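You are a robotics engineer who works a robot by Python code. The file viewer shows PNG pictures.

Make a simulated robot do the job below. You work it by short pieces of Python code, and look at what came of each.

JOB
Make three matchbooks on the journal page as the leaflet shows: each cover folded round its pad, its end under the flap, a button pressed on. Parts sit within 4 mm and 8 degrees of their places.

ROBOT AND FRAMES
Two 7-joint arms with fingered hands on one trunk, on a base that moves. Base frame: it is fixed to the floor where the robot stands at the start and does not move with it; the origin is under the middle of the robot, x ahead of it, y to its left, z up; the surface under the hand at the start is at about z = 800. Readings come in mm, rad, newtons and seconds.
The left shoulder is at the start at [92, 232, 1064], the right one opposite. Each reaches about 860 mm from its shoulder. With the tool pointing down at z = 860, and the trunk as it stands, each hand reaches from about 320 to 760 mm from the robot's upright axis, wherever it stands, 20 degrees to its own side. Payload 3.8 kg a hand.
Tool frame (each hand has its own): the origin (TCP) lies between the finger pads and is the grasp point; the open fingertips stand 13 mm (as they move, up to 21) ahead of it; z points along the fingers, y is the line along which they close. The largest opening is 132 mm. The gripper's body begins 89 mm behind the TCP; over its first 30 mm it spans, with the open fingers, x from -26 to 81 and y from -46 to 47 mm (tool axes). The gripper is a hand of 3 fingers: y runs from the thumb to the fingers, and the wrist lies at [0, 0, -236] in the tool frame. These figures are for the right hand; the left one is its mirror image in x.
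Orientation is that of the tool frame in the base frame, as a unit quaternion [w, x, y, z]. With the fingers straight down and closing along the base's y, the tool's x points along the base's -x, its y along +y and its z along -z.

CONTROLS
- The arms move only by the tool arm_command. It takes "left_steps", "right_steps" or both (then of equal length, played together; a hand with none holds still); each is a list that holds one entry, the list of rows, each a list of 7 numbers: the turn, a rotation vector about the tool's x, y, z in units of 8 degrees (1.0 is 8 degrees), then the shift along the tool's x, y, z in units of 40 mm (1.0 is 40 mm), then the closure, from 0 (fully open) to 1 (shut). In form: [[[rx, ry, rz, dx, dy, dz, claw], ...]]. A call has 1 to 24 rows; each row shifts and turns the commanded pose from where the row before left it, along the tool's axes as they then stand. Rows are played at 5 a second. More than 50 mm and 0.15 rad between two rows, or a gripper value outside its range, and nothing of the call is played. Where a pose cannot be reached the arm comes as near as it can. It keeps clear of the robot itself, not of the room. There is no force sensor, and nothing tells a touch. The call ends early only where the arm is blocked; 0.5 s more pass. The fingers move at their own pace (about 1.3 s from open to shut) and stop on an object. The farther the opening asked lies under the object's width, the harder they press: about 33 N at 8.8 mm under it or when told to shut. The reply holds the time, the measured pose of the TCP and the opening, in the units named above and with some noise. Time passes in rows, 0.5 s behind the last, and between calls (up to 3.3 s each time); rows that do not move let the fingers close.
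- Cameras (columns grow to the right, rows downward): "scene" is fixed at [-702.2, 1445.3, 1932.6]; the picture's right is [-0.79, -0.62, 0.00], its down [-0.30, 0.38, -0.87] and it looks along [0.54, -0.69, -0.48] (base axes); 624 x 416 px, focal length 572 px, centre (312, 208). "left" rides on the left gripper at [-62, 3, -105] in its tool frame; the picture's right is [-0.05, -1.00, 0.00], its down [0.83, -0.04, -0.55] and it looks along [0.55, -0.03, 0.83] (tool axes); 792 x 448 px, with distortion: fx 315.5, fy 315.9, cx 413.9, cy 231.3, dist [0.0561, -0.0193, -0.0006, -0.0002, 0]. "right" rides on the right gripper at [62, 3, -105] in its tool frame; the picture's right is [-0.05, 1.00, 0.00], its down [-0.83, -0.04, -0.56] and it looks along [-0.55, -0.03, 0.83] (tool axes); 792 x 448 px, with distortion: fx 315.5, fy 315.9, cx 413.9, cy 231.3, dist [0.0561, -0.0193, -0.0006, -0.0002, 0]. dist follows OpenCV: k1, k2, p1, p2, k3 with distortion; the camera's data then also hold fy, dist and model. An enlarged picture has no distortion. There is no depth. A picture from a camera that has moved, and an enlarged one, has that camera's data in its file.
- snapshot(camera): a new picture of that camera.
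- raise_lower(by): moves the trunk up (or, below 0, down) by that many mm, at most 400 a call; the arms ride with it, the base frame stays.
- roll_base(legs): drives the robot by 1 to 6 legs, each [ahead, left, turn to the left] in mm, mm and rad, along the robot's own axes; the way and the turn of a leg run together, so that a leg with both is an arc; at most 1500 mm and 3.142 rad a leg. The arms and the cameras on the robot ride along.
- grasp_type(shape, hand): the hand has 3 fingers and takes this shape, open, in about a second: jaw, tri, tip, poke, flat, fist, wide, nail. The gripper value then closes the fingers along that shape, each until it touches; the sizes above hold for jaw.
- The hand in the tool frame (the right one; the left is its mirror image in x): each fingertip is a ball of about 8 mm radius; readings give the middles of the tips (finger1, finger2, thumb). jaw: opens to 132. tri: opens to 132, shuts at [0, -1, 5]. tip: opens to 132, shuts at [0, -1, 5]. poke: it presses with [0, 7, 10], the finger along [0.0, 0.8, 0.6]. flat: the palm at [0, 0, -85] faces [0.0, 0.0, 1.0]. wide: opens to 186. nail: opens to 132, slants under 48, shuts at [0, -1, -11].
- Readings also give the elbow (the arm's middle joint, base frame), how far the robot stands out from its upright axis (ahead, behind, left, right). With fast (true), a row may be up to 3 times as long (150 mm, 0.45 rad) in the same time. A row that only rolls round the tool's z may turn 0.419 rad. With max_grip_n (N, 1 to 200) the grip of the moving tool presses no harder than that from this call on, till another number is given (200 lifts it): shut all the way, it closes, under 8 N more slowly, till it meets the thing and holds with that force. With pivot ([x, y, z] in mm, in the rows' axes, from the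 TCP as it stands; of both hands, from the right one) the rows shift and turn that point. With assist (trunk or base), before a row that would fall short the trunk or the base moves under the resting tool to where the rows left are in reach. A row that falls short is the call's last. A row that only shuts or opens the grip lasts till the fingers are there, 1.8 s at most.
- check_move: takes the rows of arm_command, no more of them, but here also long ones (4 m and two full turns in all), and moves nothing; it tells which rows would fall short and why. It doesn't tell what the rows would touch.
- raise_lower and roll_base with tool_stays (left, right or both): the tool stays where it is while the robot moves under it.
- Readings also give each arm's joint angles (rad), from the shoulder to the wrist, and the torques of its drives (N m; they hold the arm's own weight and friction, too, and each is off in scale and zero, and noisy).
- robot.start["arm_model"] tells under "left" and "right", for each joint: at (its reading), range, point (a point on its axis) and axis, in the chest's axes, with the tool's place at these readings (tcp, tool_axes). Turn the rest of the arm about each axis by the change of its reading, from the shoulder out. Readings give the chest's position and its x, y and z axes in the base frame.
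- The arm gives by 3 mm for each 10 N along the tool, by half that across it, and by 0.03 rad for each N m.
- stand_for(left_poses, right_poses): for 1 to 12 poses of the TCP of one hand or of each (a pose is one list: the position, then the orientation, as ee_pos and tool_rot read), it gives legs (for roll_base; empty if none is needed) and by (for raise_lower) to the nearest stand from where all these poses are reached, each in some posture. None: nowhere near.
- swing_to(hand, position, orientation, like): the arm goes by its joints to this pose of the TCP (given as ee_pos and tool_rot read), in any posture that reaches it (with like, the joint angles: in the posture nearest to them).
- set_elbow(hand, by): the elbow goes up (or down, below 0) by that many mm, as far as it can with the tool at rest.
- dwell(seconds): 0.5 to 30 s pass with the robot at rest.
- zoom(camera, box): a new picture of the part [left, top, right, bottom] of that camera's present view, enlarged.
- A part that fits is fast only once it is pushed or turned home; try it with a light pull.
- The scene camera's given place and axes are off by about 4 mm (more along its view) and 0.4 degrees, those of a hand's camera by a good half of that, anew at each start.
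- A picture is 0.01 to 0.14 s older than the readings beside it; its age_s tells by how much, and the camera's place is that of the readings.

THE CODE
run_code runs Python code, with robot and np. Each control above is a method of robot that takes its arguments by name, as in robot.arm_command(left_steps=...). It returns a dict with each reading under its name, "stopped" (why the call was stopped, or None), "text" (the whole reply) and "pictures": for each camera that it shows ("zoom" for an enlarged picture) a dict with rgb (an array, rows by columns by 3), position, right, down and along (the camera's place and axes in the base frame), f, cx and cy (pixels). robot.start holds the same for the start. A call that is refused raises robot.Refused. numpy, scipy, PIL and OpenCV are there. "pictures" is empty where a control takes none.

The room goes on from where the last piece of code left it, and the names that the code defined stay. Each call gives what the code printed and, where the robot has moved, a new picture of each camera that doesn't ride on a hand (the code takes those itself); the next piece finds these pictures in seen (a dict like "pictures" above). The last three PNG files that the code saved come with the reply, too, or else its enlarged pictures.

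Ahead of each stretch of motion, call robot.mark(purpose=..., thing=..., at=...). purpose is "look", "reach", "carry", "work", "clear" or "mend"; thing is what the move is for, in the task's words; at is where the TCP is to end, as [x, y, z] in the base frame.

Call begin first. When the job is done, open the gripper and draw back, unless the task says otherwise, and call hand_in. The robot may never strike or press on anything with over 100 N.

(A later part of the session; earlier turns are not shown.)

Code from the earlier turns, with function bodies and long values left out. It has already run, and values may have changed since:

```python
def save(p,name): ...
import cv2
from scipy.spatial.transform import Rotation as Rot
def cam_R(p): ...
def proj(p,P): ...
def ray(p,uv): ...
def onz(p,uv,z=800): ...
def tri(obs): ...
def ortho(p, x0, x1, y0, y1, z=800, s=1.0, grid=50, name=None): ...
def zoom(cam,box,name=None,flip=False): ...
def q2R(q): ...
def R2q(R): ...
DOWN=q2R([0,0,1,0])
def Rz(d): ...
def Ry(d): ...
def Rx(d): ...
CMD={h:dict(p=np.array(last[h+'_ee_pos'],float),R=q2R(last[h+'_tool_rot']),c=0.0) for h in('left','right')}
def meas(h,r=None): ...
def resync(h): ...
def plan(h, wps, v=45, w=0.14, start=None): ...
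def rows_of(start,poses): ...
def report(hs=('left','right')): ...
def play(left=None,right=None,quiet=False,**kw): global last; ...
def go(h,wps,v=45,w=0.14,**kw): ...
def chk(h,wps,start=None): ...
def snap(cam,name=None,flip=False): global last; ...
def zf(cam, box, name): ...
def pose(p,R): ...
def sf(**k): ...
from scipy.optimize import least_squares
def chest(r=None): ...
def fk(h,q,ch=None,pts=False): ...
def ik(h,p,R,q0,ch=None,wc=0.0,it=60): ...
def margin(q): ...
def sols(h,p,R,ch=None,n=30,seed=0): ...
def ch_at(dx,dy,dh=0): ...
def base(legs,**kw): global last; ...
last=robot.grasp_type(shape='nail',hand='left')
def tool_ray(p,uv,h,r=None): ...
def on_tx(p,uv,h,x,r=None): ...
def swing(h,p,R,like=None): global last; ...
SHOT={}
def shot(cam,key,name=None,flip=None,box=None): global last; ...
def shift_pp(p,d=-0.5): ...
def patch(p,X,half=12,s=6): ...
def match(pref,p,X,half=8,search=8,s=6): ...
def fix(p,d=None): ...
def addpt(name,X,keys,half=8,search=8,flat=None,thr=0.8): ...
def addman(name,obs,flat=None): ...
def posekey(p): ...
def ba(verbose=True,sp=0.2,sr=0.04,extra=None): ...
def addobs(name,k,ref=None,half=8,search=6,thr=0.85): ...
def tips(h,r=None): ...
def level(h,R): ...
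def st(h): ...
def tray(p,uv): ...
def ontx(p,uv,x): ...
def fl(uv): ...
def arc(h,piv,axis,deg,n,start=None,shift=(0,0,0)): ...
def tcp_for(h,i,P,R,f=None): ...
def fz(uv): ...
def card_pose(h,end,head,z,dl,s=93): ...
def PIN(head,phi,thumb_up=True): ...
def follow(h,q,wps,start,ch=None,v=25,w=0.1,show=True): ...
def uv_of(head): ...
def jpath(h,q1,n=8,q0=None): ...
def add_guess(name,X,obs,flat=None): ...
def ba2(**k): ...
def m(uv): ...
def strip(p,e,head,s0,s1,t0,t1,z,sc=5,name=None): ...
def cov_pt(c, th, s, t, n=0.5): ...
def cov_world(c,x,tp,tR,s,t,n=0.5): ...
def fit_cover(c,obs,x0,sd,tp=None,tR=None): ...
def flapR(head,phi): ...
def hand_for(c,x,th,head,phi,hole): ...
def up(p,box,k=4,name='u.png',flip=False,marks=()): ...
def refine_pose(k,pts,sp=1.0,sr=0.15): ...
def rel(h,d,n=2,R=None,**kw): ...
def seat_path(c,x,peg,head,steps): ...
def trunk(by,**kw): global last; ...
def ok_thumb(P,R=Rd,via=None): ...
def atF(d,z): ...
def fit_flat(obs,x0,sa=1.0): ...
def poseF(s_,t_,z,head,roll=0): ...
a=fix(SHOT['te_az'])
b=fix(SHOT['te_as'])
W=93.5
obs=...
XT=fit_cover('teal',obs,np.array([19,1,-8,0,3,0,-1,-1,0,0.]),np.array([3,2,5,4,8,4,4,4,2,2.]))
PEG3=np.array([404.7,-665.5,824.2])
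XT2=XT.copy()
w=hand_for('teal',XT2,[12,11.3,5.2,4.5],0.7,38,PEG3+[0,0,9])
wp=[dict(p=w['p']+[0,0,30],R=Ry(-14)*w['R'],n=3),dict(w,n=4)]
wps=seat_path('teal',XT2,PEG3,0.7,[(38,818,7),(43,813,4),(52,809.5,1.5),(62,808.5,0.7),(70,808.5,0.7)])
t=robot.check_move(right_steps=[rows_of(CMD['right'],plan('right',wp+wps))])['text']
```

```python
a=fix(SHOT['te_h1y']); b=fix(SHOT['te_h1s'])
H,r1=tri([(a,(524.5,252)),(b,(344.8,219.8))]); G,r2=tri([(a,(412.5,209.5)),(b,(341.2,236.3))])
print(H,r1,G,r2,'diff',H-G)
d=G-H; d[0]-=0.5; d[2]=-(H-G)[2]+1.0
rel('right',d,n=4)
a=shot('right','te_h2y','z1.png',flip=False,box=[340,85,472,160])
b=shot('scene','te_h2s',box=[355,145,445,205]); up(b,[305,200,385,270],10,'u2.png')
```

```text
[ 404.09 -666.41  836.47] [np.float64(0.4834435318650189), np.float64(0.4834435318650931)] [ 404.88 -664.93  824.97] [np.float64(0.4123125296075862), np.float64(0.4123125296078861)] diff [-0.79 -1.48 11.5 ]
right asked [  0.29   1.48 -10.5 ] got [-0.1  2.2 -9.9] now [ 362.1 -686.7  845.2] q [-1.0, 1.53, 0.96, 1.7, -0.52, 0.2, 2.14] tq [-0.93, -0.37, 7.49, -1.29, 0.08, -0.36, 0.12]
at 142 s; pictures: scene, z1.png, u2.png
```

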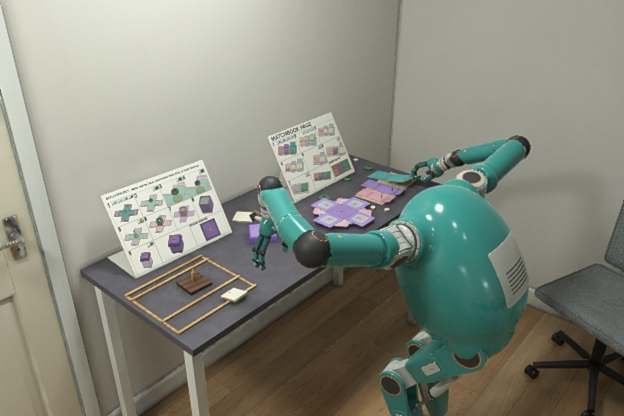

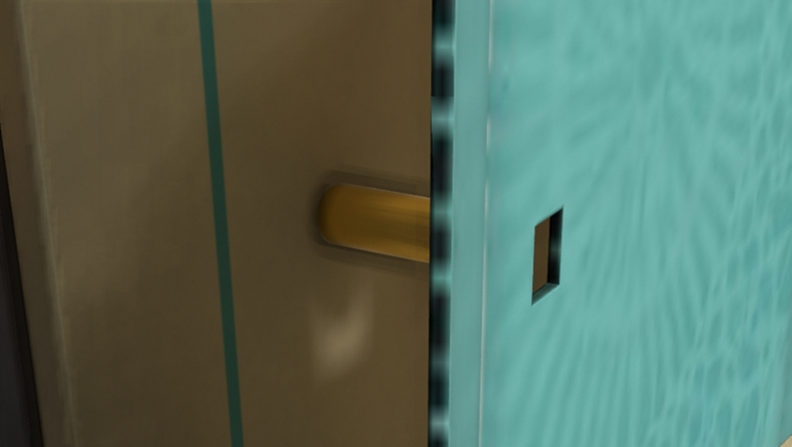

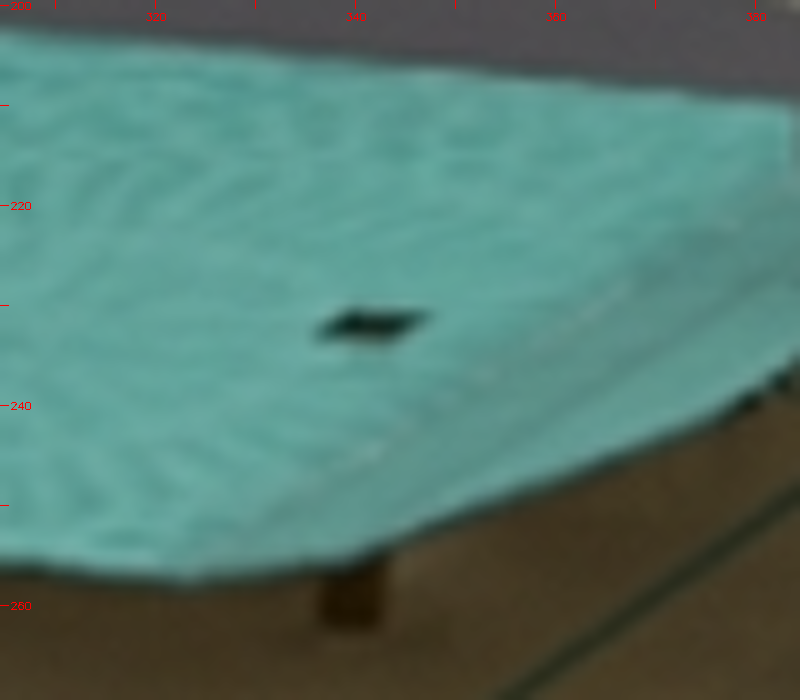

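```python
rel('right',[0,0.1,-9],n=4)
a=shot('right','te_h3y','z1.png',flip=False,box=[380,85,512,160])
b=shot('scene','te_h3s','z2.png',box=[355,145,445,205])
```

```text
right asked [ 0.   0.1 -9. ] got [ 0.6 -0.7 -8. ] now [ 362.7 -687.4  837.2] q [-0.95, 1.53, 0.91, 1.7, -0.52, 0.19, 2.12] tq [0.1, 0.61, 7.48, -1.45, 0.13, -0.49, 0.04]
at 144 s; pictures: scene, z1.png, z2.png
```

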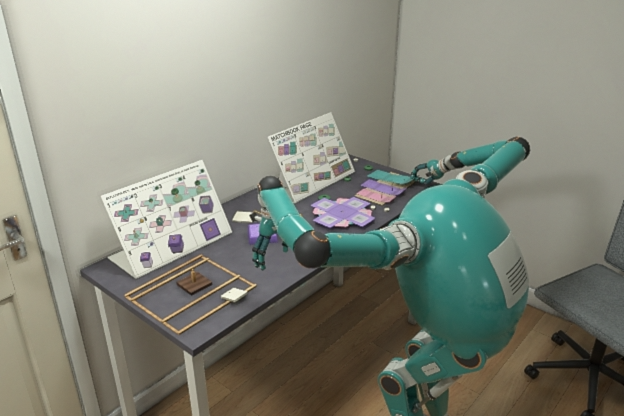

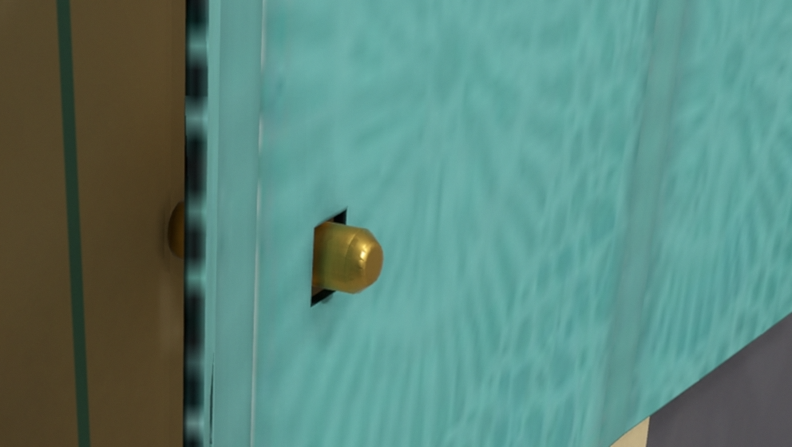

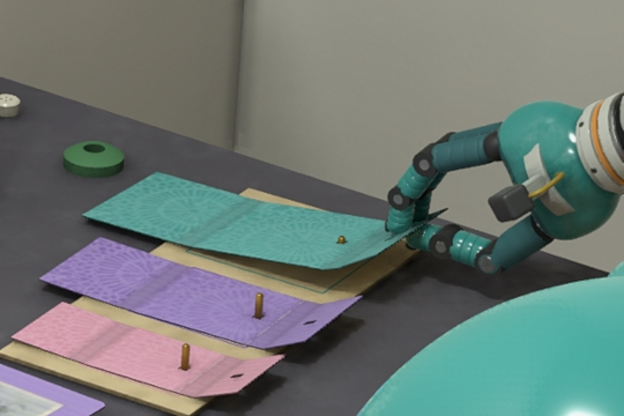

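```python
w0=seat_path('teal',XT2,PEG3,0.7,[(38,819.5,8)])[0]; off=CMD['right']['p']-w0['p']; print(off)
wps=seat_path('teal',XT2,PEG3,0.7,[(43,813,4),(52,809.5,1.5),(62,808.5,0.7),(71,808.5,0.7)])
for i,w in enumerate(wps): w['p']=w['p']+[off[0]-0.4*i-0.4,off[1],-0.7]; print(w['p'])
ps=plan('right',wps,w=0.09); t=robot.check_move(right_steps=[rows_of(CMD['right'],ps)])['text']; print(t)
if 'every row' in t:
    robot.mark(purpose='work',thing='seat the teal cover and crease its flap',at=wps[-1]['p'].tolist())
    play(right=ps); st('right')
    b=shot('scene','te_h4s','z1.png',box=[355,145,445,205])
    if not last['stopped']:
        robot.mark(purpose='clear',thing='teal cover',at=[335,-685,885])
        p0=CMD['right']['p'].copy()
        go('right',[dict(p=p0+[-2,0,1],c=0.85,n=2),dict(p=p0+[-10,0,4],c=0.62,n=3)]); st('right')
        b=shot('scene','te_h5s','z2.png',box=[355,145,445,205])
        a=shot('right','te_h5','r.png',flip=False)
```

```text
[ 0.83  1.59 -3.79]
[ 365.94 -687.39  832.13]
[ 368.21 -687.36  831.03]
[ 371.35 -687.32  832.8 ]
[ 374.51 -687.28  835.01]
every row is in reach
right fingertips at the last pose, as now bent (base frame): [[380.0, -674.0, 834.0], [380.0, -698.0, 834.0], [367.0, -687.0, 830.0]]
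right p [ 370.8 -685.5  836.8] err [-3.71  1.78  1.79] rot err [ 0.13 -0.01  0.12] open 0.0 q [-0.91, 1.8, 1.09, 1.4, -1.18, 0.93, 2.88] elbow [6.4, -608.7, 1129.4]
t 145.4 stopped None base [-95.1, -54.1, -0.005] chest [-51.6, -55.8, 1050.0]
cmd [ 374.51 -687.28  835.01] err [-3.71  1.78  1.79] tq [4.23, 0.4, 7.19, -2.06, -0.04, -0.26, 0.1] tips [[12.0, 6.4, 5.5], [-12.1, 5.4, 4.8], [-0.4, -6.8, 3.5]] tipz [833.77 834.57 831.06] open 0.0
right p [ 362.6 -685.4  840.4] err [-1.91  1.88  1.39] rot err [0.13 0.15 0.12] open 47.4 q [-0.9, 1.77, 1.11, 1.44, -1.21, 0.96, 2.89] elbow [-4.7, -609.9, 1124.0]
t 146.8 stopped None base [-95.1, -54.1, -0.005] chest [-51.4, -55.7, 1050.0]
cmd [ 364.51 -687.28  839.01] err [-1.91  1.88  1.39] tq [4.88, 0.6, 7.45, -1.97, 0.11, -0.36, -0.03] tips [[12.2, 32.0, 6.5], [-12.1, 32.2, 5.6], [0.9, -32.7, 4.5]] tipz [845.72 847.15 824.3 ] open 47.4
at 147 s; pictures: scene, z1.png, z2.png, r.png
```

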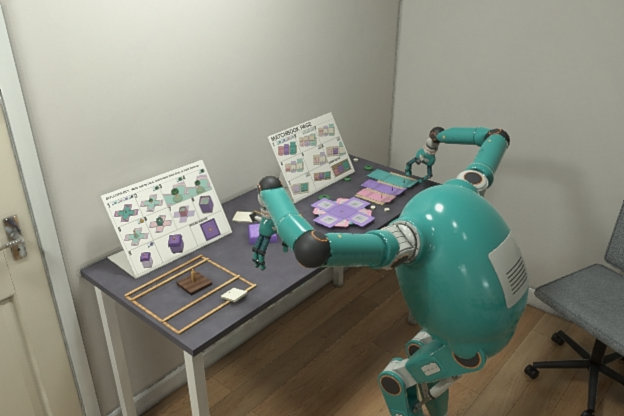

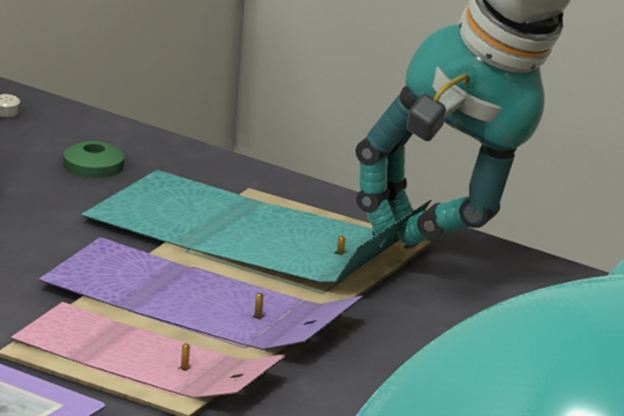

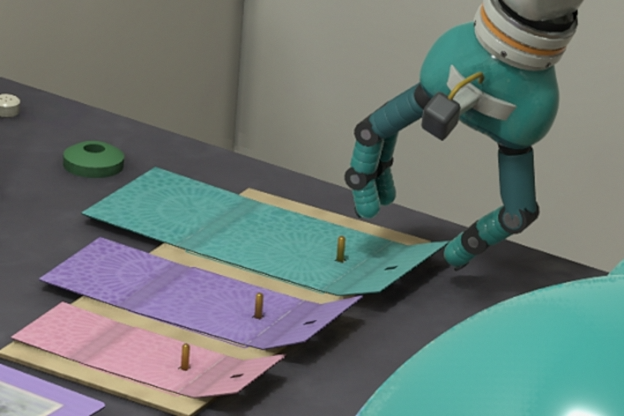

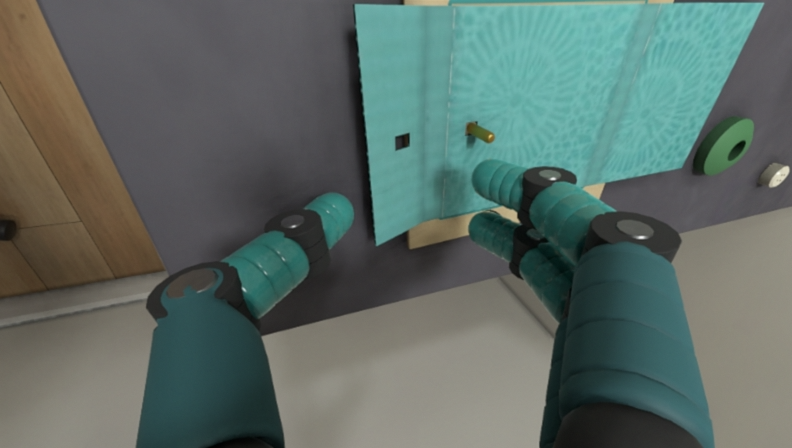

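```python
a=fix(SHOT['Z2']); b=fix(SHOT['Z3']); c=fix(SHOT['Z1'])
LP=[tri([(a,(418,98)),(b,(784,323)),(c,(391,152))]),tri([(a,(556,323)),(b,(788,129))]),tri([(a,(738,220)),(b,(538,257)),(c,(565,83))]),tri([(b,(566,418)),(c,(411,74))])]
for P,r in LP: print(P,np.round(r,2))
h_,r=tri([(a,(531.5,63.5)),(b,(668.5,354)),(c,(419,113))]); print('hole',h_,r)
C=np.array([P for P,r in LP]); print([np.linalg.norm(C[i]-C[(i+1)%4]) for i in range(4)],C.mean(0))
d=(C[0]+C[3]-C[1]-C[2])/2; print('hole heading',np.degrees(np.arctan2(d[1],d[0])),'hole off',np.linalg.norm((h_-C.mean(0))[:2]))
print('pick'); S_=sols('right',[392,55,815],Rz(-149)*DOWN,n=14)
print('place'); sols('right',[440,-665,830],Rz(1)*DOWN,n=10);
```

```text
[410.02 109.3  808.74] [0.08 0.45 0.39]
[327.27  59.25 808.59] [0.12 0.12]
[373.42 -17.24 809.25] [0.15 0.31 0.19]
[456.16  32.94 808.84] [0.02 0.02]
hole [423.56  65.18 808.76] [np.float64(0.023751694447585195), np.float64(0.13560780322548502), np.float64(0.13157445766808828)]
[np.float64(96.71101958834652), np.float64(89.33253822712679), np.float64(96.7701826825237), np.float64(89.22385103668012)] [391.72  46.06 808.86]
hole heading 31.201822986868216 hole off 37.144672410708644
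pick
   [2.18, 0.38, -1.48, 1.32, 1.71, -1.43, 2.43] m 0.57 elbow [ 311.77 -230.76 1087.77]
   [2.16, 0.37, -1.45, 1.32, -1.46, 1.46, -0.71] m 0.55 elbow [ 312.52 -231.78 1080.66]
place
   [1.6, 1.53, -1.15, 0.92, 1.72, -1.53, -1.81] m 0.48 elbow [ 156.39 -570.65 1074.3 ]
   [1.58, 1.53, -1.11, 0.92, -1.44, 1.54, 1.33] m 0.47 elbow [ 156.26 -570.92 1072.01]
   [2.01, 0.7, 1.85, 0.92, -1.59, -1.58, -2.77] m 0.24 elbow [ 298.73 -401.49 1062.11]
   [-0.96, 2.48, 0.63, 0.6, -0.55, 1.32, 1.06] m 0.09 elbow [ 187.29 -512.95 1115.44]
at 147 s; pictures: none, as the robot has not moved
```

```python
z0=CMD['right']['R'].apply([0,0,1])
wp=[dict(p=CMD['right']['p']-45*z0+[-10,0,25],c=0.5,n=2)]
t=chk('right',wp); print(t)
if 'every row' in t: go('right',wp)
LC=C.mean(0); Rl_=Rz(31.2-180)*DOWN; Ph=np.array([LC[0],LC[1],895])
q1,e,er=ik('right',Ph,Rl_,[2.16,0.37,-1.45,1.32,-1.46,1.46,-0.71],None,wc=0.05); print(q1,e)
jpath('right',q1,10)
```

```text
every row is in reach
right fingertips at the last pose, as now bent (base frame): [[367.0, -673.0, 913.0], [368.0, -697.0, 913.0], [306.0, -688.0, 891.0]]
right p [ 335.8 -686.5  906.8] err [-2.21  0.61  0.93] rot err [ 0.08  0.07 -0.05] open 65.2 q [-0.83, 1.65, 1.29, 1.5, -1.31, 1.2, 2.93] elbow [-41.3, -610.9, 1119.5]
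t 147.6 stopped None base [-95.1, -54.1, -0.005] chest [-51.3, -55.7, 1050.0]
[ 2.3   0.44 -1.42  1.33 -1.33  1.54 -0.74] 4.77493177197955e-13
    [ 336. -687.  906.] z [ 0.36 -0.   -0.93] y [0.93 0.06 0.36] elb [ -40. -613. 1120.]
    [ 313. -698.  870.] z [ 0.39  0.08 -0.92] y [0.87 0.29 0.4 ] elb [ -62. -620. 1074.]
    [ 314. -672.  813.] z [ 0.4   0.23 -0.89] y [0.71 0.53 0.46] elb [ -60. -620. 1015.]
    [ 343. -605.  758.] z [ 0.38  0.42 -0.82] y [0.4  0.73 0.56] elb [ -32. -611.  953.]
    [ 390. -501.  724.] z [ 0.31  0.6  -0.74] y [-0.05  0.78  0.62] elb [  23. -588.  903.]
    [ 433. -372.  723.] z [ 0.16  0.74 -0.65] y [-0.55  0.62  0.56] elb [  95. -552.  875.]
    [ 456. -237.  751.] z [-0.02  0.78 -0.62] y [-0.92  0.23  0.32] elb [ 174. -501.  876.]
    [ 450. -117.  793.] z [-0.2   0.71 -0.67] y [-0.96 -0.29 -0.02] elb [ 245. -440.  909.]
    [424. -26. 832.] z [-0.29  0.53 -0.79] y [-0.6  -0.74 -0.28] elb [ 296. -373.  969.]
    [399.  27. 863.] z [-0.22  0.28 -0.93] y [-0.02 -0.96 -0.28] elb [ 318. -305. 1047.]
    [392.  46. 895.] z [-0.  0. -1.] y [ 0.52 -0.86  0.  ] elb [ 306. -241. 1132.]
at 148 s; pictures: scene
```

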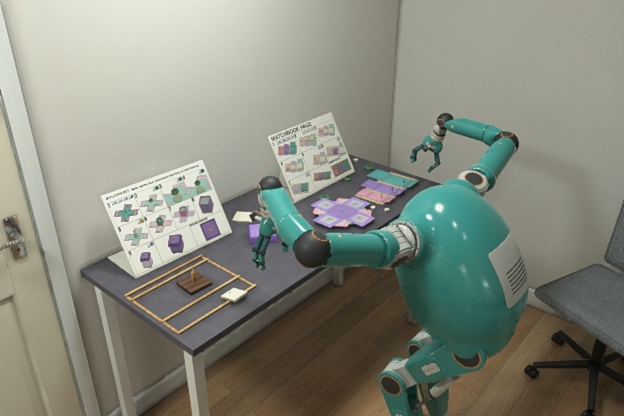

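```python
def jmin(h,q1,q0=None,n=24):
    q0=np.array(last[h+'_joint angles'] if q0 is None else q0); zs=[]
    for t in np.linspace(0,1,n):
        p,T,P,A=fk(h,q0+(np.array(q1)-q0)*t,None,True); zs.append(min((p+T@np.array([0,s_*60,8]))[2] for s_ in(-1,1)))
    return min(zs)
for Pm,psi,qs in[([400,-560,960],-20,[1.6,1.8,-1.1,1.4,-1.3,1.5,1.8]),([400,-450,960],0,[1.8,1.6,-1.2,1.6,-1.3,1.5,1.8]),([400,-350,960],30,[2.1,1.4,-1.3,1.7,-1.3,1.5,1.6])]:
    qm,e,er=ik('right',np.array(Pm,float),Rz(psi)*DOWN,qs,None,wc=0.05); print(Pm,psi,qm,round(e,1),'minz',jmin('right',qm))
    s1=dict(p=np.array(Pm,float),R=Rz(psi)*DOWN,c=0.3)
    follow('right',qm,[dict(p=[400,-200,940],R=Rz(110)*DOWN),dict(p=Ph,R=Rl_)],s1)
```

```text
[400, -560, 960] -20 [ 1.83  1.73 -1.08  1.43 -1.37  1.78  2.1 ] 0.0 minz 835.8017979473866
  end [2.32, 0.44, -1.46, 1.33, -1.29, 1.51, -0.75] min margin 0.23 worst err 0 elbow [ 305. -240. 1140.]
[400, -450, 960] 0 [ 2.01  1.66 -1.22  1.68 -1.31  1.74  2.09] 0.0 minz 828.100839790063
  end [2.32, 0.44, -1.46, 1.33, -1.29, 1.51, -0.75] min margin 0.27 worst err 0 elbow [ 305. -240. 1140.]
[400, -350, 960] 30 [ 2.19  1.5  -1.37  1.8  -1.26  1.69  1.85] 0.0 minz 811.8271271317428
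  end [2.32, 0.44, -1.46, 1.33, -1.29, 1.51, -0.75] min margin 0.33 worst err 0 elbow [ 304. -240. 1140.]
at 148 s; pictures: none, as the robot has not moved
```

```python
wp=[dict(p=[380,-500,950],R=Rz(-10)*DOWN,c=0.35),dict(p=[400,-200,940],R=Rz(110)*DOWN),dict(p=Ph,R=Rl_,c=0.18)]
print(chk('right',wp))
for Pm,psi,qs in[([380,-600,1010],-30,[1.6,1.8,-1.0,1.4,-1.3,1.7,2.1]),([380,-540,1020],-10,[1.6,1.8,-0.9,1.4,-1.3,1.7,2.0]),([380,-540,1000],-10,[1.2,1.9,-0.5,1.4,-1.3,1.7,2.0])]:
    qm,e,er=ik('right',np.array(Pm,float),Rz(psi)*DOWN,qs,None,wc=0.0); print(Pm,psi,qm,round(e,1),'minz',jmin('right',qm))
    s1=dict(p=np.array(Pm,float),R=Rz(psi)*DOWN,c=0.3)
    follow('right',qm,[dict(p=[400,-200,950],R=Rz(110)*DOWN),dict(p=Ph,R=Rl_)],s1)
```

```text
every row is in reach
right fingertips at the last pose, as now bent (base frame): [[421.0, 18.0, 891.0], [400.0, 6.0, 891.0], [368.0, 83.0, 893.0]]
[380, -600, 1010] -30 [ 1.79  1.74 -0.9   1.29 -1.44  1.95  2.15] 0.0 minz 854.1685063078439
  end [2.32, 0.44, -1.46, 1.33, -1.29, 1.51, -0.75] min margin 0.07 worst err 0 elbow [ 304. -240. 1140.]
[380, -540, 1020] -10 [ 1.82  1.72 -0.87  1.46 -1.38  1.98  2.01] 0.6 minz 856.1750788013065
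  end [2.32, 0.44, -1.46, 1.33, -1.29, 1.51, -0.75] min margin 0.05 worst err 0 elbow [ 304. -240. 1140.]
[380, -540, 1000] -10 [ 1.57  1.7  -0.61  1.49 -1.42  1.98  2.02] 0.4 minz 859.2344836544281
  end [2.32, 0.44, -1.46, 1.33, -1.29, 1.51, -0.75] min margin 0.05 worst err 0 elbow [ 305. -240. 1140.]
at 148 s; pictures: scene
```

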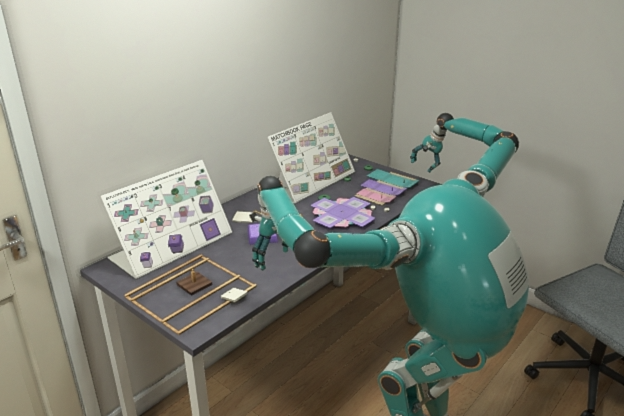

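```python
robot.mark(purpose='reach',thing='big pad',at=[float(LC[0]),float(LC[1]),815])
wp=[dict(p=[380,-500,940],R=Rz(-10)*DOWN,c=0.4),dict(p=[400,-200,935],R=Rz(110)*DOWN,c=0.3),dict(p=[LC[0],LC[1],870],R=Rl_,c=0.2)]
ps=plan('right',wp,w=0.147); print(len(ps))
play(right=ps); st('right')
p=shot('right','lp_h','r.png')
ortho(fix(p),300,490,-50,140,z=808.8,s=4,grid=20,name='o1.png');
```

```text
38
right p [ 395.9 -241.   938.6] err [   4.18 -287.06   68.6 ] rot err [   0.53    0.15 -117.63] open 91.4 q [-0.7, 2.56, 1.45, 1.67, -1.16, 1.5, 0.88] elbow [198.7, -467.7, 1177.8]
t 153.4 stopped None base [-95.1, -54.2, -0.005] chest [-52.2, -55.6, 1050.8]
cmd [391.72  46.06 870.  ] err [   4.18 -287.06   68.6 ] tq [15.94, -1.5, 7.12, -2.28, -0.08, 0.07, -0.02] tips [[12.2, 53.5, 6.2], [-11.3, 53.0, 5.4], [-0.1, -54.3, 4.7]] tipz [932.02 932.95 934.22] open 91.4
at 153 s; pictures: scene, r.png, o1.png
```

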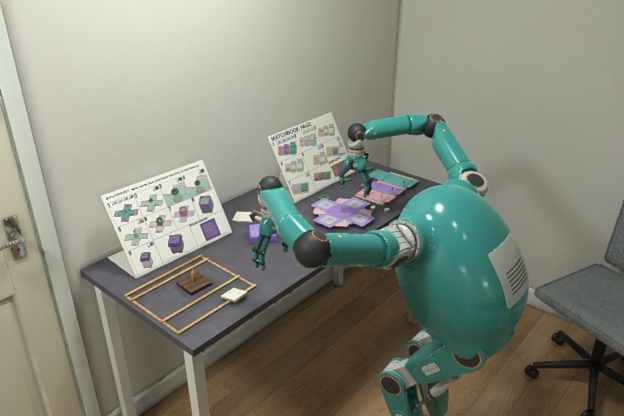

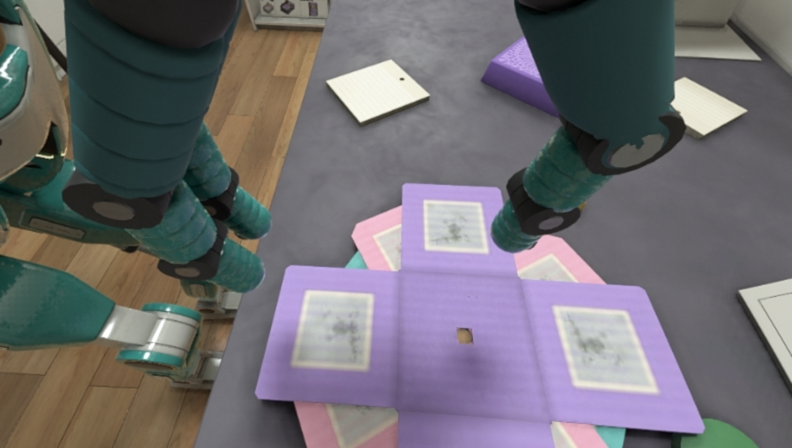

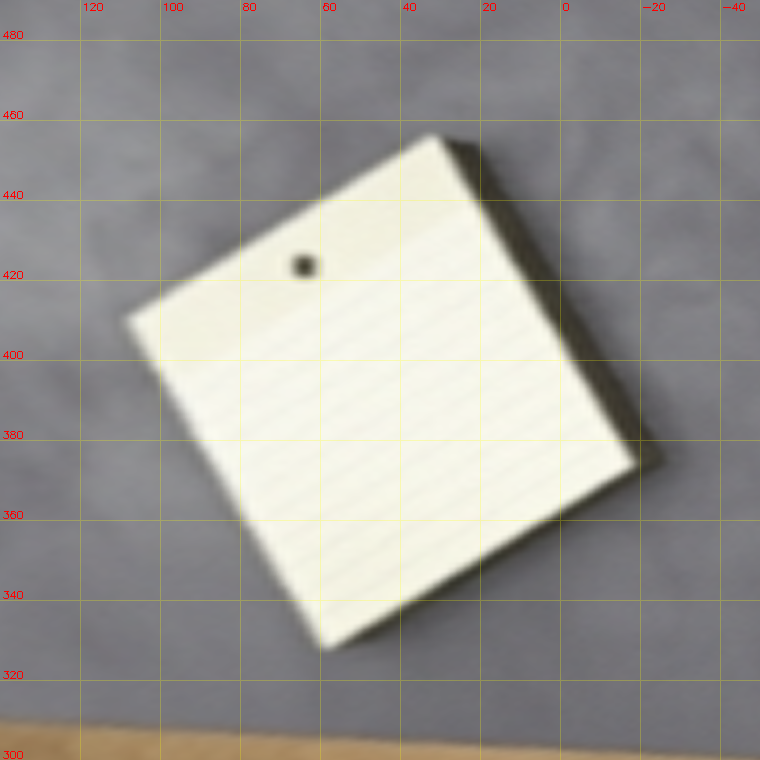

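```python
print(last['text'][:600])
resync('right'); CMD['right']['c']=0.3
_play=play
def play(left=None,right=None,quiet=False,**kw):
    global last
    P={h:list(x) for h,x in(('left',left),('right',right)) if x}
    n=max(len(x) for x in P.values())
    for h in P: P[h]+= [P[h][-1]]*(n-len(P[h]))
    k=int(np.ceil(n/24)); m=int(np.ceil(n/k)); global SHORT; SHORT=False
    for i in range(0,n,m):
        a={h+'_steps':[rows_of(CMD[h],P[h][i:i+m])] for h in P}
        last=robot.arm_command(**a,**kw)
        for h in P: CMD[h]=dict(P[h][min(i+m,n)-1])
        head=last['text'].split('time:')[0].strip()
        off=any(np.linalg.norm(meas(h)[0]-CMD[h]['p'])>12 or (meas(h)[1]*CMD[h]['R'].inv()).magnitude()>0.06 for h in P)
        if head: print('NOTE',head[:400])
        if last['stopped'] or off:
            SHORT=True; print('SHORT/STOPPED',last['stopped'],[l for l in last['text'].split('\n') if 'short' in l or 'row' in l]); report(list(P))
            for h in P: resync(h)
            return last
    if not quiet: report(list(P))
    return last
for z in(930,980):
    q1,e,er=ik('right',np.array([LC[0],LC[1],z]),Rl_,[2.3,0.44,-1.42,1.33,-1.33,1.54,-0.74],None,wc=0.05); print(z,q1,e,jmin('right',q1))
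jpath('right',q1)
```

```text
time: 153.4
left_ee_pos: [304.1, 342.2, 963.6]
left_tool_rot: [-0.002, 0.003, 1.0, 0.002]
left_opening: 99.0
left_shape: nail
left_fingertips: [[-11.8, 57.7, 4.9], [11.9, 57.3, 5.3], [0.3, -58.4, 3.4]]
left_joint angles: [1.044, 1.977, -0.264, 1.979, -1.136, 1.669, -1.004]
left_joint torques: [4.69, 9.82, 4.46, -1.97, -0.06, -0.06, -0.02]
left_elbow: [43.6, 480.7, 1158.5]
right_ee_pos: [395.9, -241.0, 938.6]
right_tool_rot: [-0.004, 0.729, -0.685, 0.0]
right_opening: 91.4
right_shape: jaw
right_fingertips: [[12.2, 53.5, 6.2], [-11.3, 53.0, 5.4], [-0.1, -54.3, 4.7]]
right_joint angles: [-0.703,
930 [ 2.37  0.45 -1.43  1.3  -1.26  1.57 -0.77] 2.3533879075442877e-13 845.5338375862143
980 [ 2.45  0.45 -1.4   1.22 -1.2   1.65 -0.8 ] 6.070879795542462e-14 873.5454481789047
    [ 396. -242.  939.] z [ 0.    0.01 -1.  ] y [-1.   -0.06 -0.01] elb [ 198. -467. 1182.]
    [ 419. -386. 1018.] z [ 0.18 -0.03 -0.98] y [-0.98  0.06 -0.18] elb [ 119. -526. 1210.]
    [ 401. -497. 1036.] z [ 0.28  0.08 -0.96] y [-0.95  0.15 -0.26] elb [  57. -578. 1175.]
    [ 398. -534.  989.] z [ 0.31  0.29 -0.91] y [-0.95  0.12 -0.28] elb [  45. -608. 1099.]
    [ 431. -475.  928.] z [ 0.24  0.53 -0.81] y [-0.95 -0.07 -0.32] elb [  93. -600. 1023.]
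    [ 472. -336.  905.] z [ 0.05  0.67 -0.74] y [-0.82 -0.4  -0.42] elb [ 181. -548.  987.]
    [ 474. -169.  924.] z [-0.16  0.62 -0.77] y [-0.46 -0.73 -0.5 ] elb [ 267. -458. 1011.]
    [434. -32. 954.] z [-0.22  0.37 -0.9 ] y [ 0.06 -0.92 -0.39] elb [ 311. -346. 1087.]
    [392.  46. 980.] z [-0. -0. -1.] y [ 0.52 -0.86 -0.  ] elb [ 289. -233. 1182.]
at 153 s; pictures: none, as the robot has not moved
```

```python
try:
    swing('right',[LC[0],LC[1],965],Rl_,like=q1)
    go('right',[dict(p=[LC[0],LC[1],850],c=0.2,n=4)]); st('right')
    p=shot('right','lp_h','r.png')
    ortho(fix(p),300,490,-50,140,z=808.8,s=4,grid=20,name='o1.png')
except robot.Refused as e: print('refused',e)
```

```text
right p [391.2  46.3 964.5] err [-0.52  0.24 -0.5 ] rot err [ 0.11  0.03 -0.13] open 91.4 q [2.42, 0.45, -1.39, 1.25, -1.23, 1.64, -0.78] elbow [294.6, -237.8, 1170.7]
t 160.1 stopped None base [-95.1, -54.1, -0.005] chest [-51.6, -55.8, 1049.1]
right p [392.9  46.  848.8] err [ 1.18 -0.06 -1.2 ] rot err [0.08 0.14 0.23] open 103.8 q [2.24, 0.42, -1.48, 1.34, -1.37, 1.46, -0.74] elbow [311.9, -240.6, 1110.9]
t 161.4 stopped None base [-95.1, -54.1, -0.005] chest [-51.7, -55.9, 1049.2]
cmd [391.72  46.06 850.  ] err [ 1.18 -0.06 -1.2 ] tq [23.27, 4.35, 7.39, -1.15, -0.06, -0.08, 0.09] tips [[11.8, 60.9, 4.4], [-12.4, 60.8, 4.9], [-0.1, -61.6, 5.2]] tipz [844.23 843.77 843.75] open 103.8
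at 161 s; pictures: scene, r.png, o1.png
```

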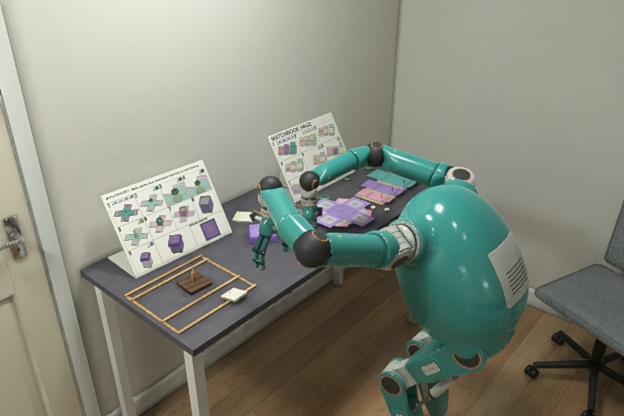

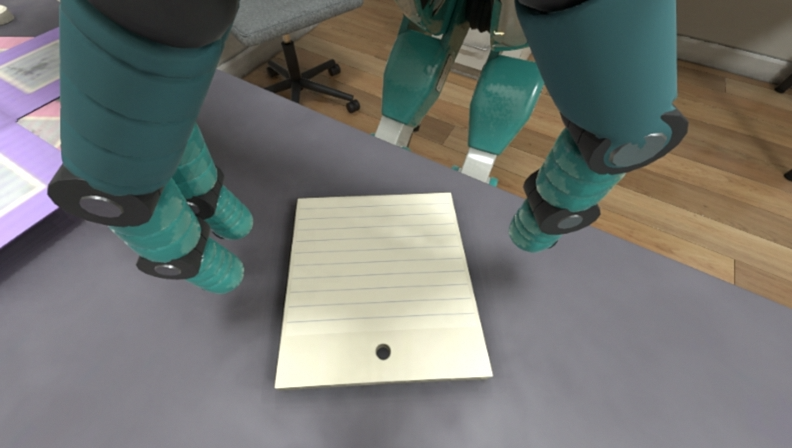

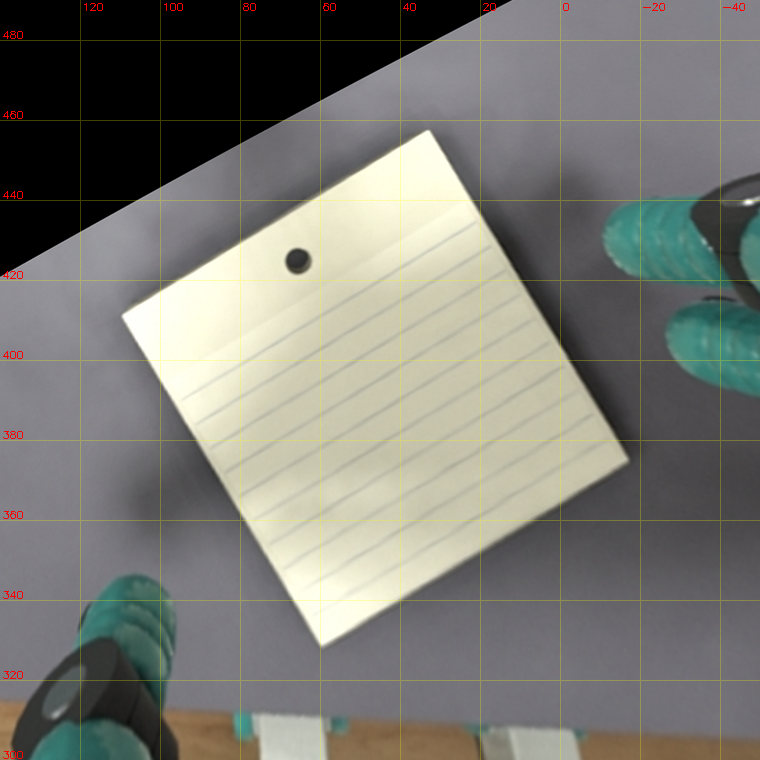

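```python
go('right',[dict(p=[392.3,46.3,822],n=2),dict(p=[392.3,46.3,814.3],n=2)],quiet=True); st('right')
go('right',[dict(c=0.45,cnow=True)],quiet=True,max_grip_n=16); st('right')
p=shot('right','lp_g','r0.png')
robot.mark(purpose='carry',thing='big pad to the right peg',at=[442,-665,822])
go('right',[dict(p=[392.3,46.3,822],n=2),dict(p=[392.3,46.3,850],n=2)],quiet=True); st('right')
p=shot('right','lp_l','r.png')
```

```text
cmd [392.3  46.3 814.3] err [ 0.8  0.1 -0.1] tq [23.21, 4.13, 7.06, -0.99, -0.02, 0.0, 0.09] tips [[11.8, 60.9, 4.4], [-12.4, 60.8, 4.9], [-0.1, -61.6, 5.2]] tipz [809.63 809.17 809.15] open 103.8
cmd [392.3  46.3 814.3] err [ 0.3 -1.1  1. ] tq [20.41, 3.27, 6.68, -0.79, 0.08, -0.2, -0.02] tips [[12.6, 47.7, 5.3], [-12.5, 47.2, 5.1], [-0.1, -52.3, 4.4]] tipz [809.83 810.   811.1 ] open 81.9
cmd [392.3  46.3 850. ] err [ 0.1  2.1 -0.5] tq [23.02, 4.09, 7.44, -1.41, -0.04, -0.01, 0.04] tips [[12.0, 42.2, 5.1], [-11.6, 41.7, 5.1], [0.4, -47.6, 3.7]] tipz [844.33 844.31 845.89] open 72.3
at 165 s; pictures: scene, r0.png, r.png
```

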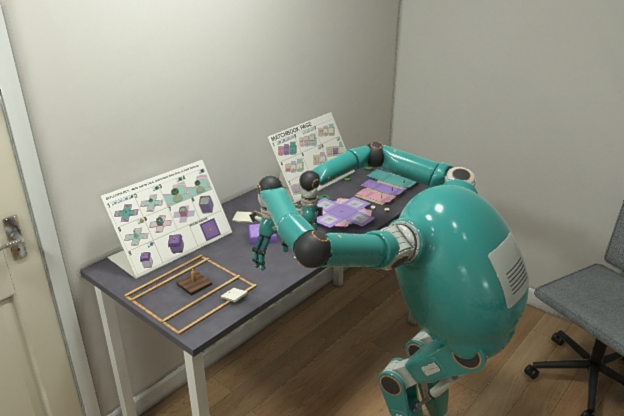

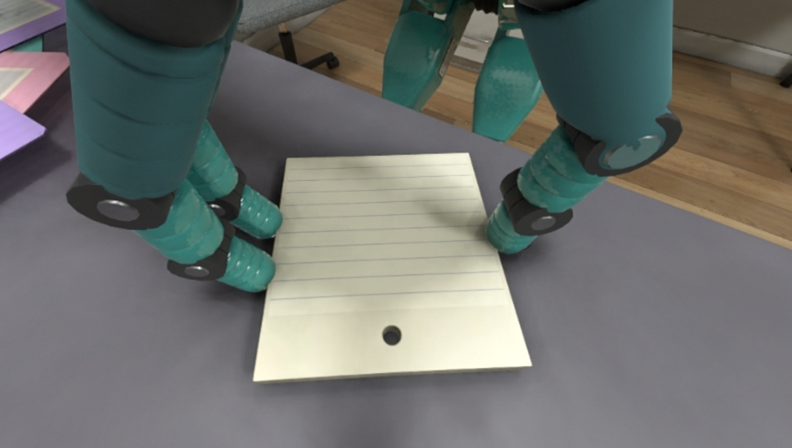

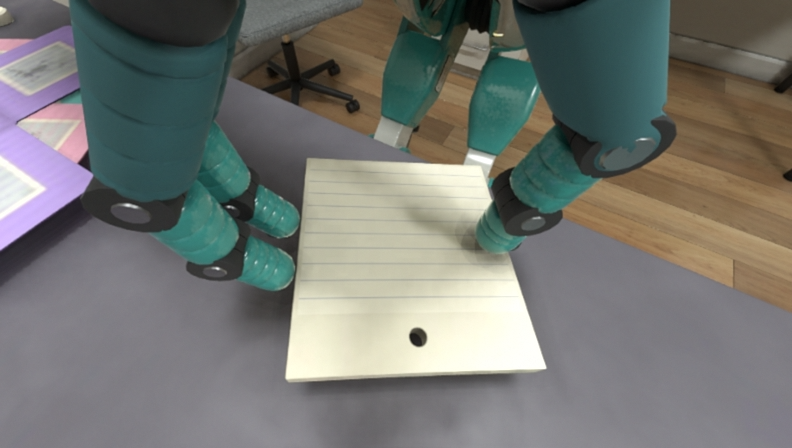

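```python
p=shot('right','lp_l2','r.png')
ortho(fix(p),300,490,-50,140,z=808.8,s=4,grid=20,name='o1.png')
q=shot('scene','lp_ls','z1.png',box=[270,200,374,269])
```

```text
at 165 s; pictures: r.png, o1.png, z1.png
```

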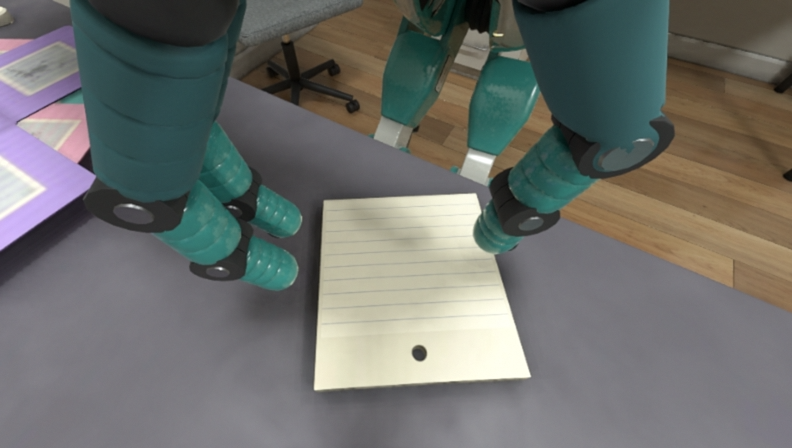

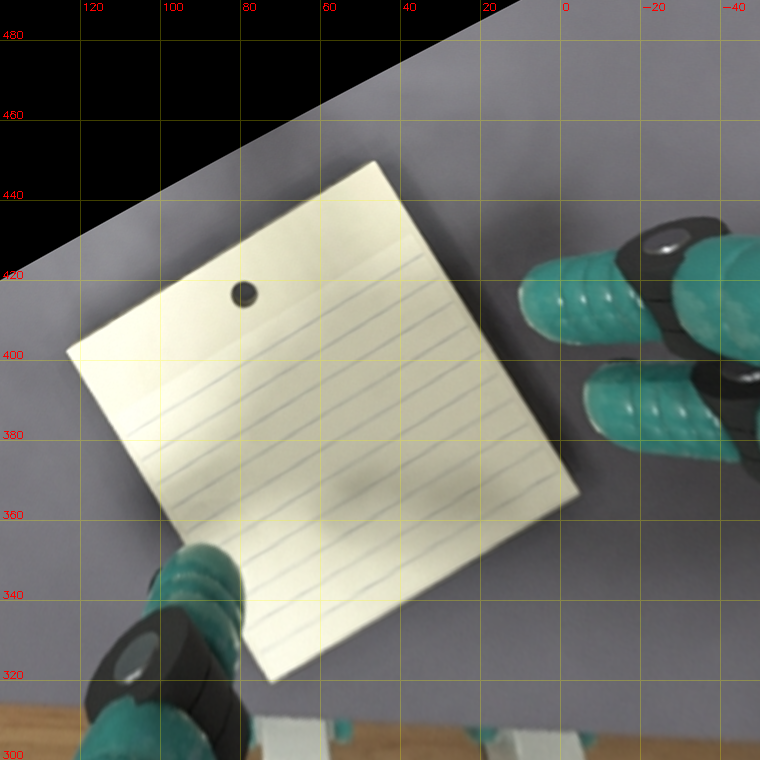

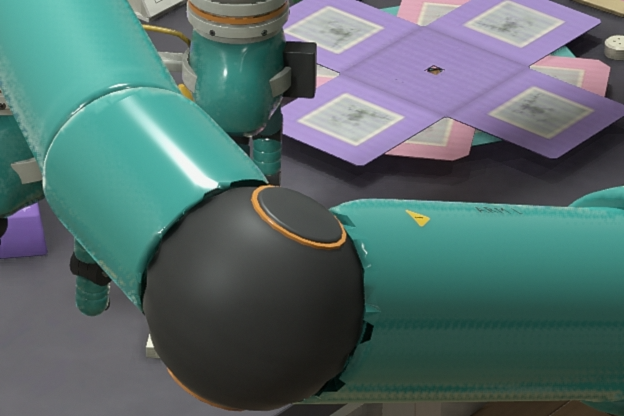

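```python
b=fix(SHOT['Z3']); print('pad bottom corner',onz(b,(526,253),801.6),onz(b,(538,257),808.8))
robot.mark(purpose='mend',thing='big pad: grip it again, lower and lighter',at=[384.7,59.5,812])
Rg=Rz(31.5-180)*DOWN*Rx(-0.7)
PC=np.array([384.2,59.5,0])
go('right',[dict(p=PC+[0,0,828],R=Rg,c=0.23,n=4),dict(p=PC+[0,0,815],n=2)],quiet=True,max_grip_n=5); st('right')
go('right',[dict(c=0.45,cnow=True)],quiet=True); st('right')
go('right',[dict(p=PC+[0,0,810],n=2)],quiet=True); st('right')
shot('right','lp_t0',box=[792-560,448-400,792-230,448-140])
go('right',[dict(p=PC+[0,0,822],n=3)],quiet=True); st('right')
shot('right','lp_t1','z1.png',box=[792-560,448-400,792-230,448-140])
```

```text
pad bottom corner [373.65 -16.61 801.6 ] [373.25 -16.89 808.8 ]
cmd [384.2  59.5 815. ] err [ 0.7 -1.1  0.8] tq [22.29, 3.66, 7.05, -1.38, -0.12, -0.08, 0.06] tips [[11.9, 59.3, 5.1], [-12.0, 58.9, 5.5], [-0.1, -58.7, 4.4]] tipz [811.35 810.92 810.77] open 100.5
cmd [384.2  59.5 815. ] err [ 0.8 -1.2  0.9] tq [22.5, 3.61, 7.21, -1.27, 0.01, -0.05, 0.03] tips [[12.5, 50.5, 5.0], [-12.3, 49.6, 4.6], [0.2, -52.9, 4.1]] tipz [811.13 811.51 811.57] open 86.0
cmd [384.2  59.5 810. ] err [-0.6 -0.1  4.2] tq [18.57, 2.4, 4.51, -1.19, -0.03, -0.24, 0.09] tips [[12.5, 50.5, 5.0], [-12.3, 49.6, 4.6], [0.2, -52.9, 4.1]] tipz [809.63 809.92 809.71] open 84.6
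cmd [384.2  59.5 822. ] err [-0.9  0.2  0.4] tq [23.46, 4.38, 7.64, -1.28, 0.05, 0.07, 0.0] tips [[12.5, 50.5, 5.0], [-12.3, 49.6, 4.6], [0.2, -52.9, 4.1]] tipz [817.77 818.11 817.94] open 84.5
at 169 s; pictures: scene, z1.png
```

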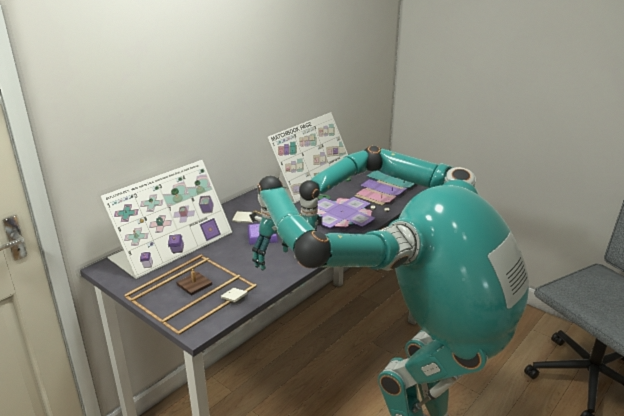

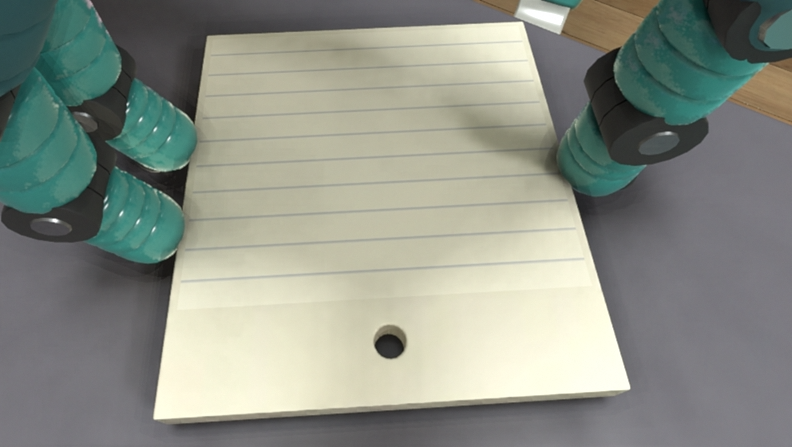

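```python
def edge_fit(p,A,B,w=5,n=40,lo=0.08,hi=0.92):
    g=cv2.cvtColor(p['rgb'],cv2.COLOR_RGB2GRAY).astype(np.float32); A=np.array(A,float); B=np.array(B,float)
    d=(B-A)/np.linalg.norm(B-A); nn=np.array([-d[1],d[0]]); pts=[]; o=np.arange(-w,w+0.01,0.25)
    for t in np.linspace(lo,hi,n):
        P=A+(B-A)*t+o[:,None]*nn
        v=cv2.remap(g,P[:,0:1].astype(np.float32),P[:,1:2].astype(np.float32),cv2.INTER_CUBIC)[:,0]
        gr=np.abs(np.gradient(cv2.GaussianBlur(v.reshape(-1,1),(0,0),2)[:,0])); i=gr.argmax(); sl=slice(max(0,i-4),i+5)
        pts.append(A+(B-A)*t+nn*(gr[sl]**2@o[sl])/(gr[sl]**2).sum())
    l=cv2.fitLine(np.array(pts,np.float32),cv2.DIST_HUBER,0.3,0.01,0.01)[:,0]; return l
def quad(p,cs,w=5):
    L=[edge_fit(p,cs[i],cs[(i+1)%4],w) for i in range(4)]; out=[]
    for i in range(4):
        a,b=L[i-1],L[i]; t=np.linalg.solve(np.array([[a[0],-b[0]],[a[1],-b[1]]],float),b[2:]-a[2:]); out.append(a[2:]+t[0]*a[:2])
    return np.array(out)
def pad_in_hand(k,cs,Lp,Wp,h='right',w=5):
    # corners: far-left, far-right, near-right, near-left as seen in the upright picture; pad frame x towards the camera side
    p=SHOT[k]; q=fix(p); cs=quad(p,cs,w); sx=1 if h=='right' else -1
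    M=np.array([[-sx*Lp/2,sx*Wp/2,0],[-sx*Lp/2,-sx*Wp/2,0],[sx*Lp/2,-sx*Wp/2,0],[sx*Lp/2,sx*Wp/2,0]])
    def f(x): return (proj(q,p['tp']+p['tR'].apply(x[:3]+Rot.from_rotvec(np.radians(x[3:])).apply(M)))-cs).ravel()
    s=least_squares(f,np.array([0,0,5,0,0,0.])); print(k,'pad top centre in tool',s.x[:3],'rot',s.x[3:],'rms %.2f'%np.sqrt(np.mean(s.fun**2))); return s.x,cs
cs0=[fz(c) for c in[(206,36),(524,22),(631,389),(154,419)]]
x0_,_=pad_in_hand('lp_t0',cs0,96.7,89.3); x1_,_=pad_in_hand('lp_t1',cs0,96.7,89.3)
last=robot.dwell(seconds=1.0)
shot('right','lp_t2',box=[792-560,448-400,792-230,448-140]); x2_,_=pad_in_hand('lp_t2',cs0,96.7,89.3); st('right')
```

```text
lp_t0 pad top centre in tool [ 1.84 -1.81  5.39] rot [ 0.19 -0.07 -0.24] rms 0.44
lp_t1 pad top centre in tool [ 2.09 -1.05  6.93] rot [ 0.17 -0.19 -0.08] rms 0.39
lp_t2 pad top centre in tool [ 2.01 -1.02  7.02] rot [ 0.19 -0.21 -0.07] rms 0.41
cmd [384.2  59.5 822. ] err [-0.8  0.2  0.5] tq [22.59, 3.78, 7.34, -1.32, -0.03, -0.03, 0.03] tips [[12.5, 50.5, 5.0], [-12.3, 49.6, 4.6], [0.2, -52.9, 4.1]] tipz [817.87 818.21 818.04] open 84.5
at 170 s; pictures: scene, 442_zoom.png
```

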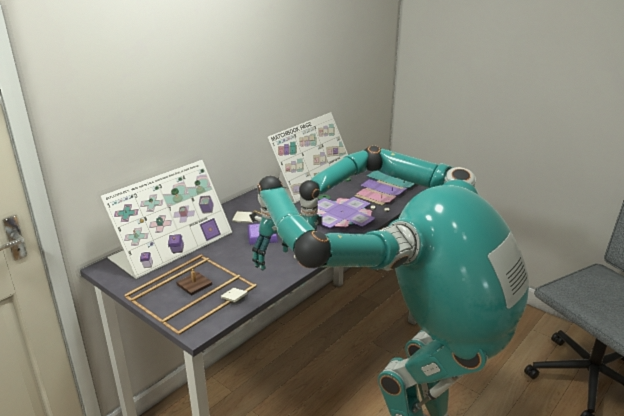

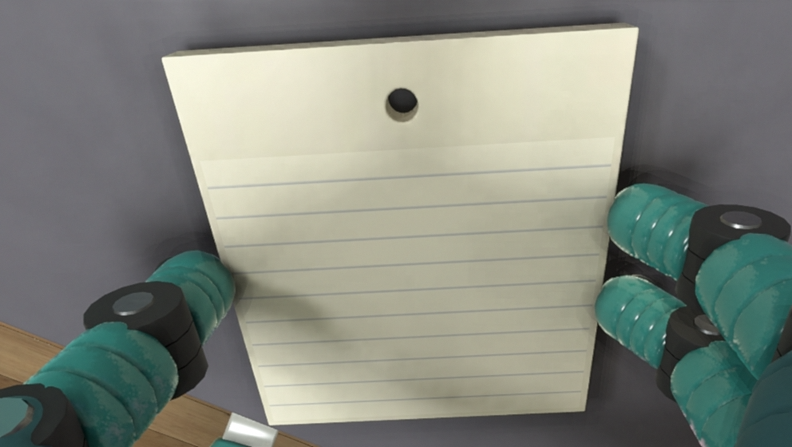

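```python
PC=np.array([385.0,60.3,0])
go('right',[dict(p=PC+[0,0,815.5],n=2),dict(c=0.28,cnow=True,n=2),dict(p=PC+[0,0,811.0],n=2)],quiet=True,max_grip_n=6); st('right')
go('right',[dict(c=0.45,cnow=True)],quiet=True); st('right')
shot('right','lp_t0',box=[792-560,448-400,792-230,448-140]); pad_in_hand('lp_t0',cs0,96.7,89.3,w=9)
go('right',[dict(p=PC+[0,0,822],n=3)],quiet=True); st('right')
shot('right','lp_t1','z1.png',box=[792-560,448-400,792-230,448-140]); x1_,cs1=pad_in_hand('lp_t1',cs0,96.7,89.3,w=9)
```

```text
cmd [385.   60.3 811. ] err [-0.6  0.7  1.1] tq [19.8, 3.08, 5.24, -1.36, -0.13, -0.19, 0.08] tips [[12.9, 54.3, 4.9], [-12.2, 55.4, 4.5], [-0.3, -56.6, 4.2]] tipz [807.66 807.96 807.48] open 93.4
cmd [385.   60.3 811. ] err [-0.4  0.7  1.6] tq [19.85, 2.78, 5.08, -1.25, -0.07, -0.09, 0.05] tips [[12.1, 50.7, 4.8], [-11.8, 51.8, 5.7], [-0.2, -52.4, 4.6]] tipz [808.23 807.23 807.61] open 87.5
lp_t0 pad top centre in tool [1.74 1.49 3.81] rot [-0.01 -0.37 -0.35] rms 0.70
cmd [385.   60.3 822. ] err [ 0.5 -0.3  0.2] tq [23.16, 4.23, 7.49, -1.4, 0.03, 0.07, 0.03] tips [[12.1, 50.7, 4.8], [-11.4, 51.1, 5.6], [-0.2, -52.4, 4.6]] tipz [817.77 816.93 817.24] open 86.1
lp_t1 pad top centre in tool [ 1.84 -0.01  6.48] rot [-0.08 -0.27 -0.23] rms 0.60
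at 175 s; pictures: scene, z1.png
```

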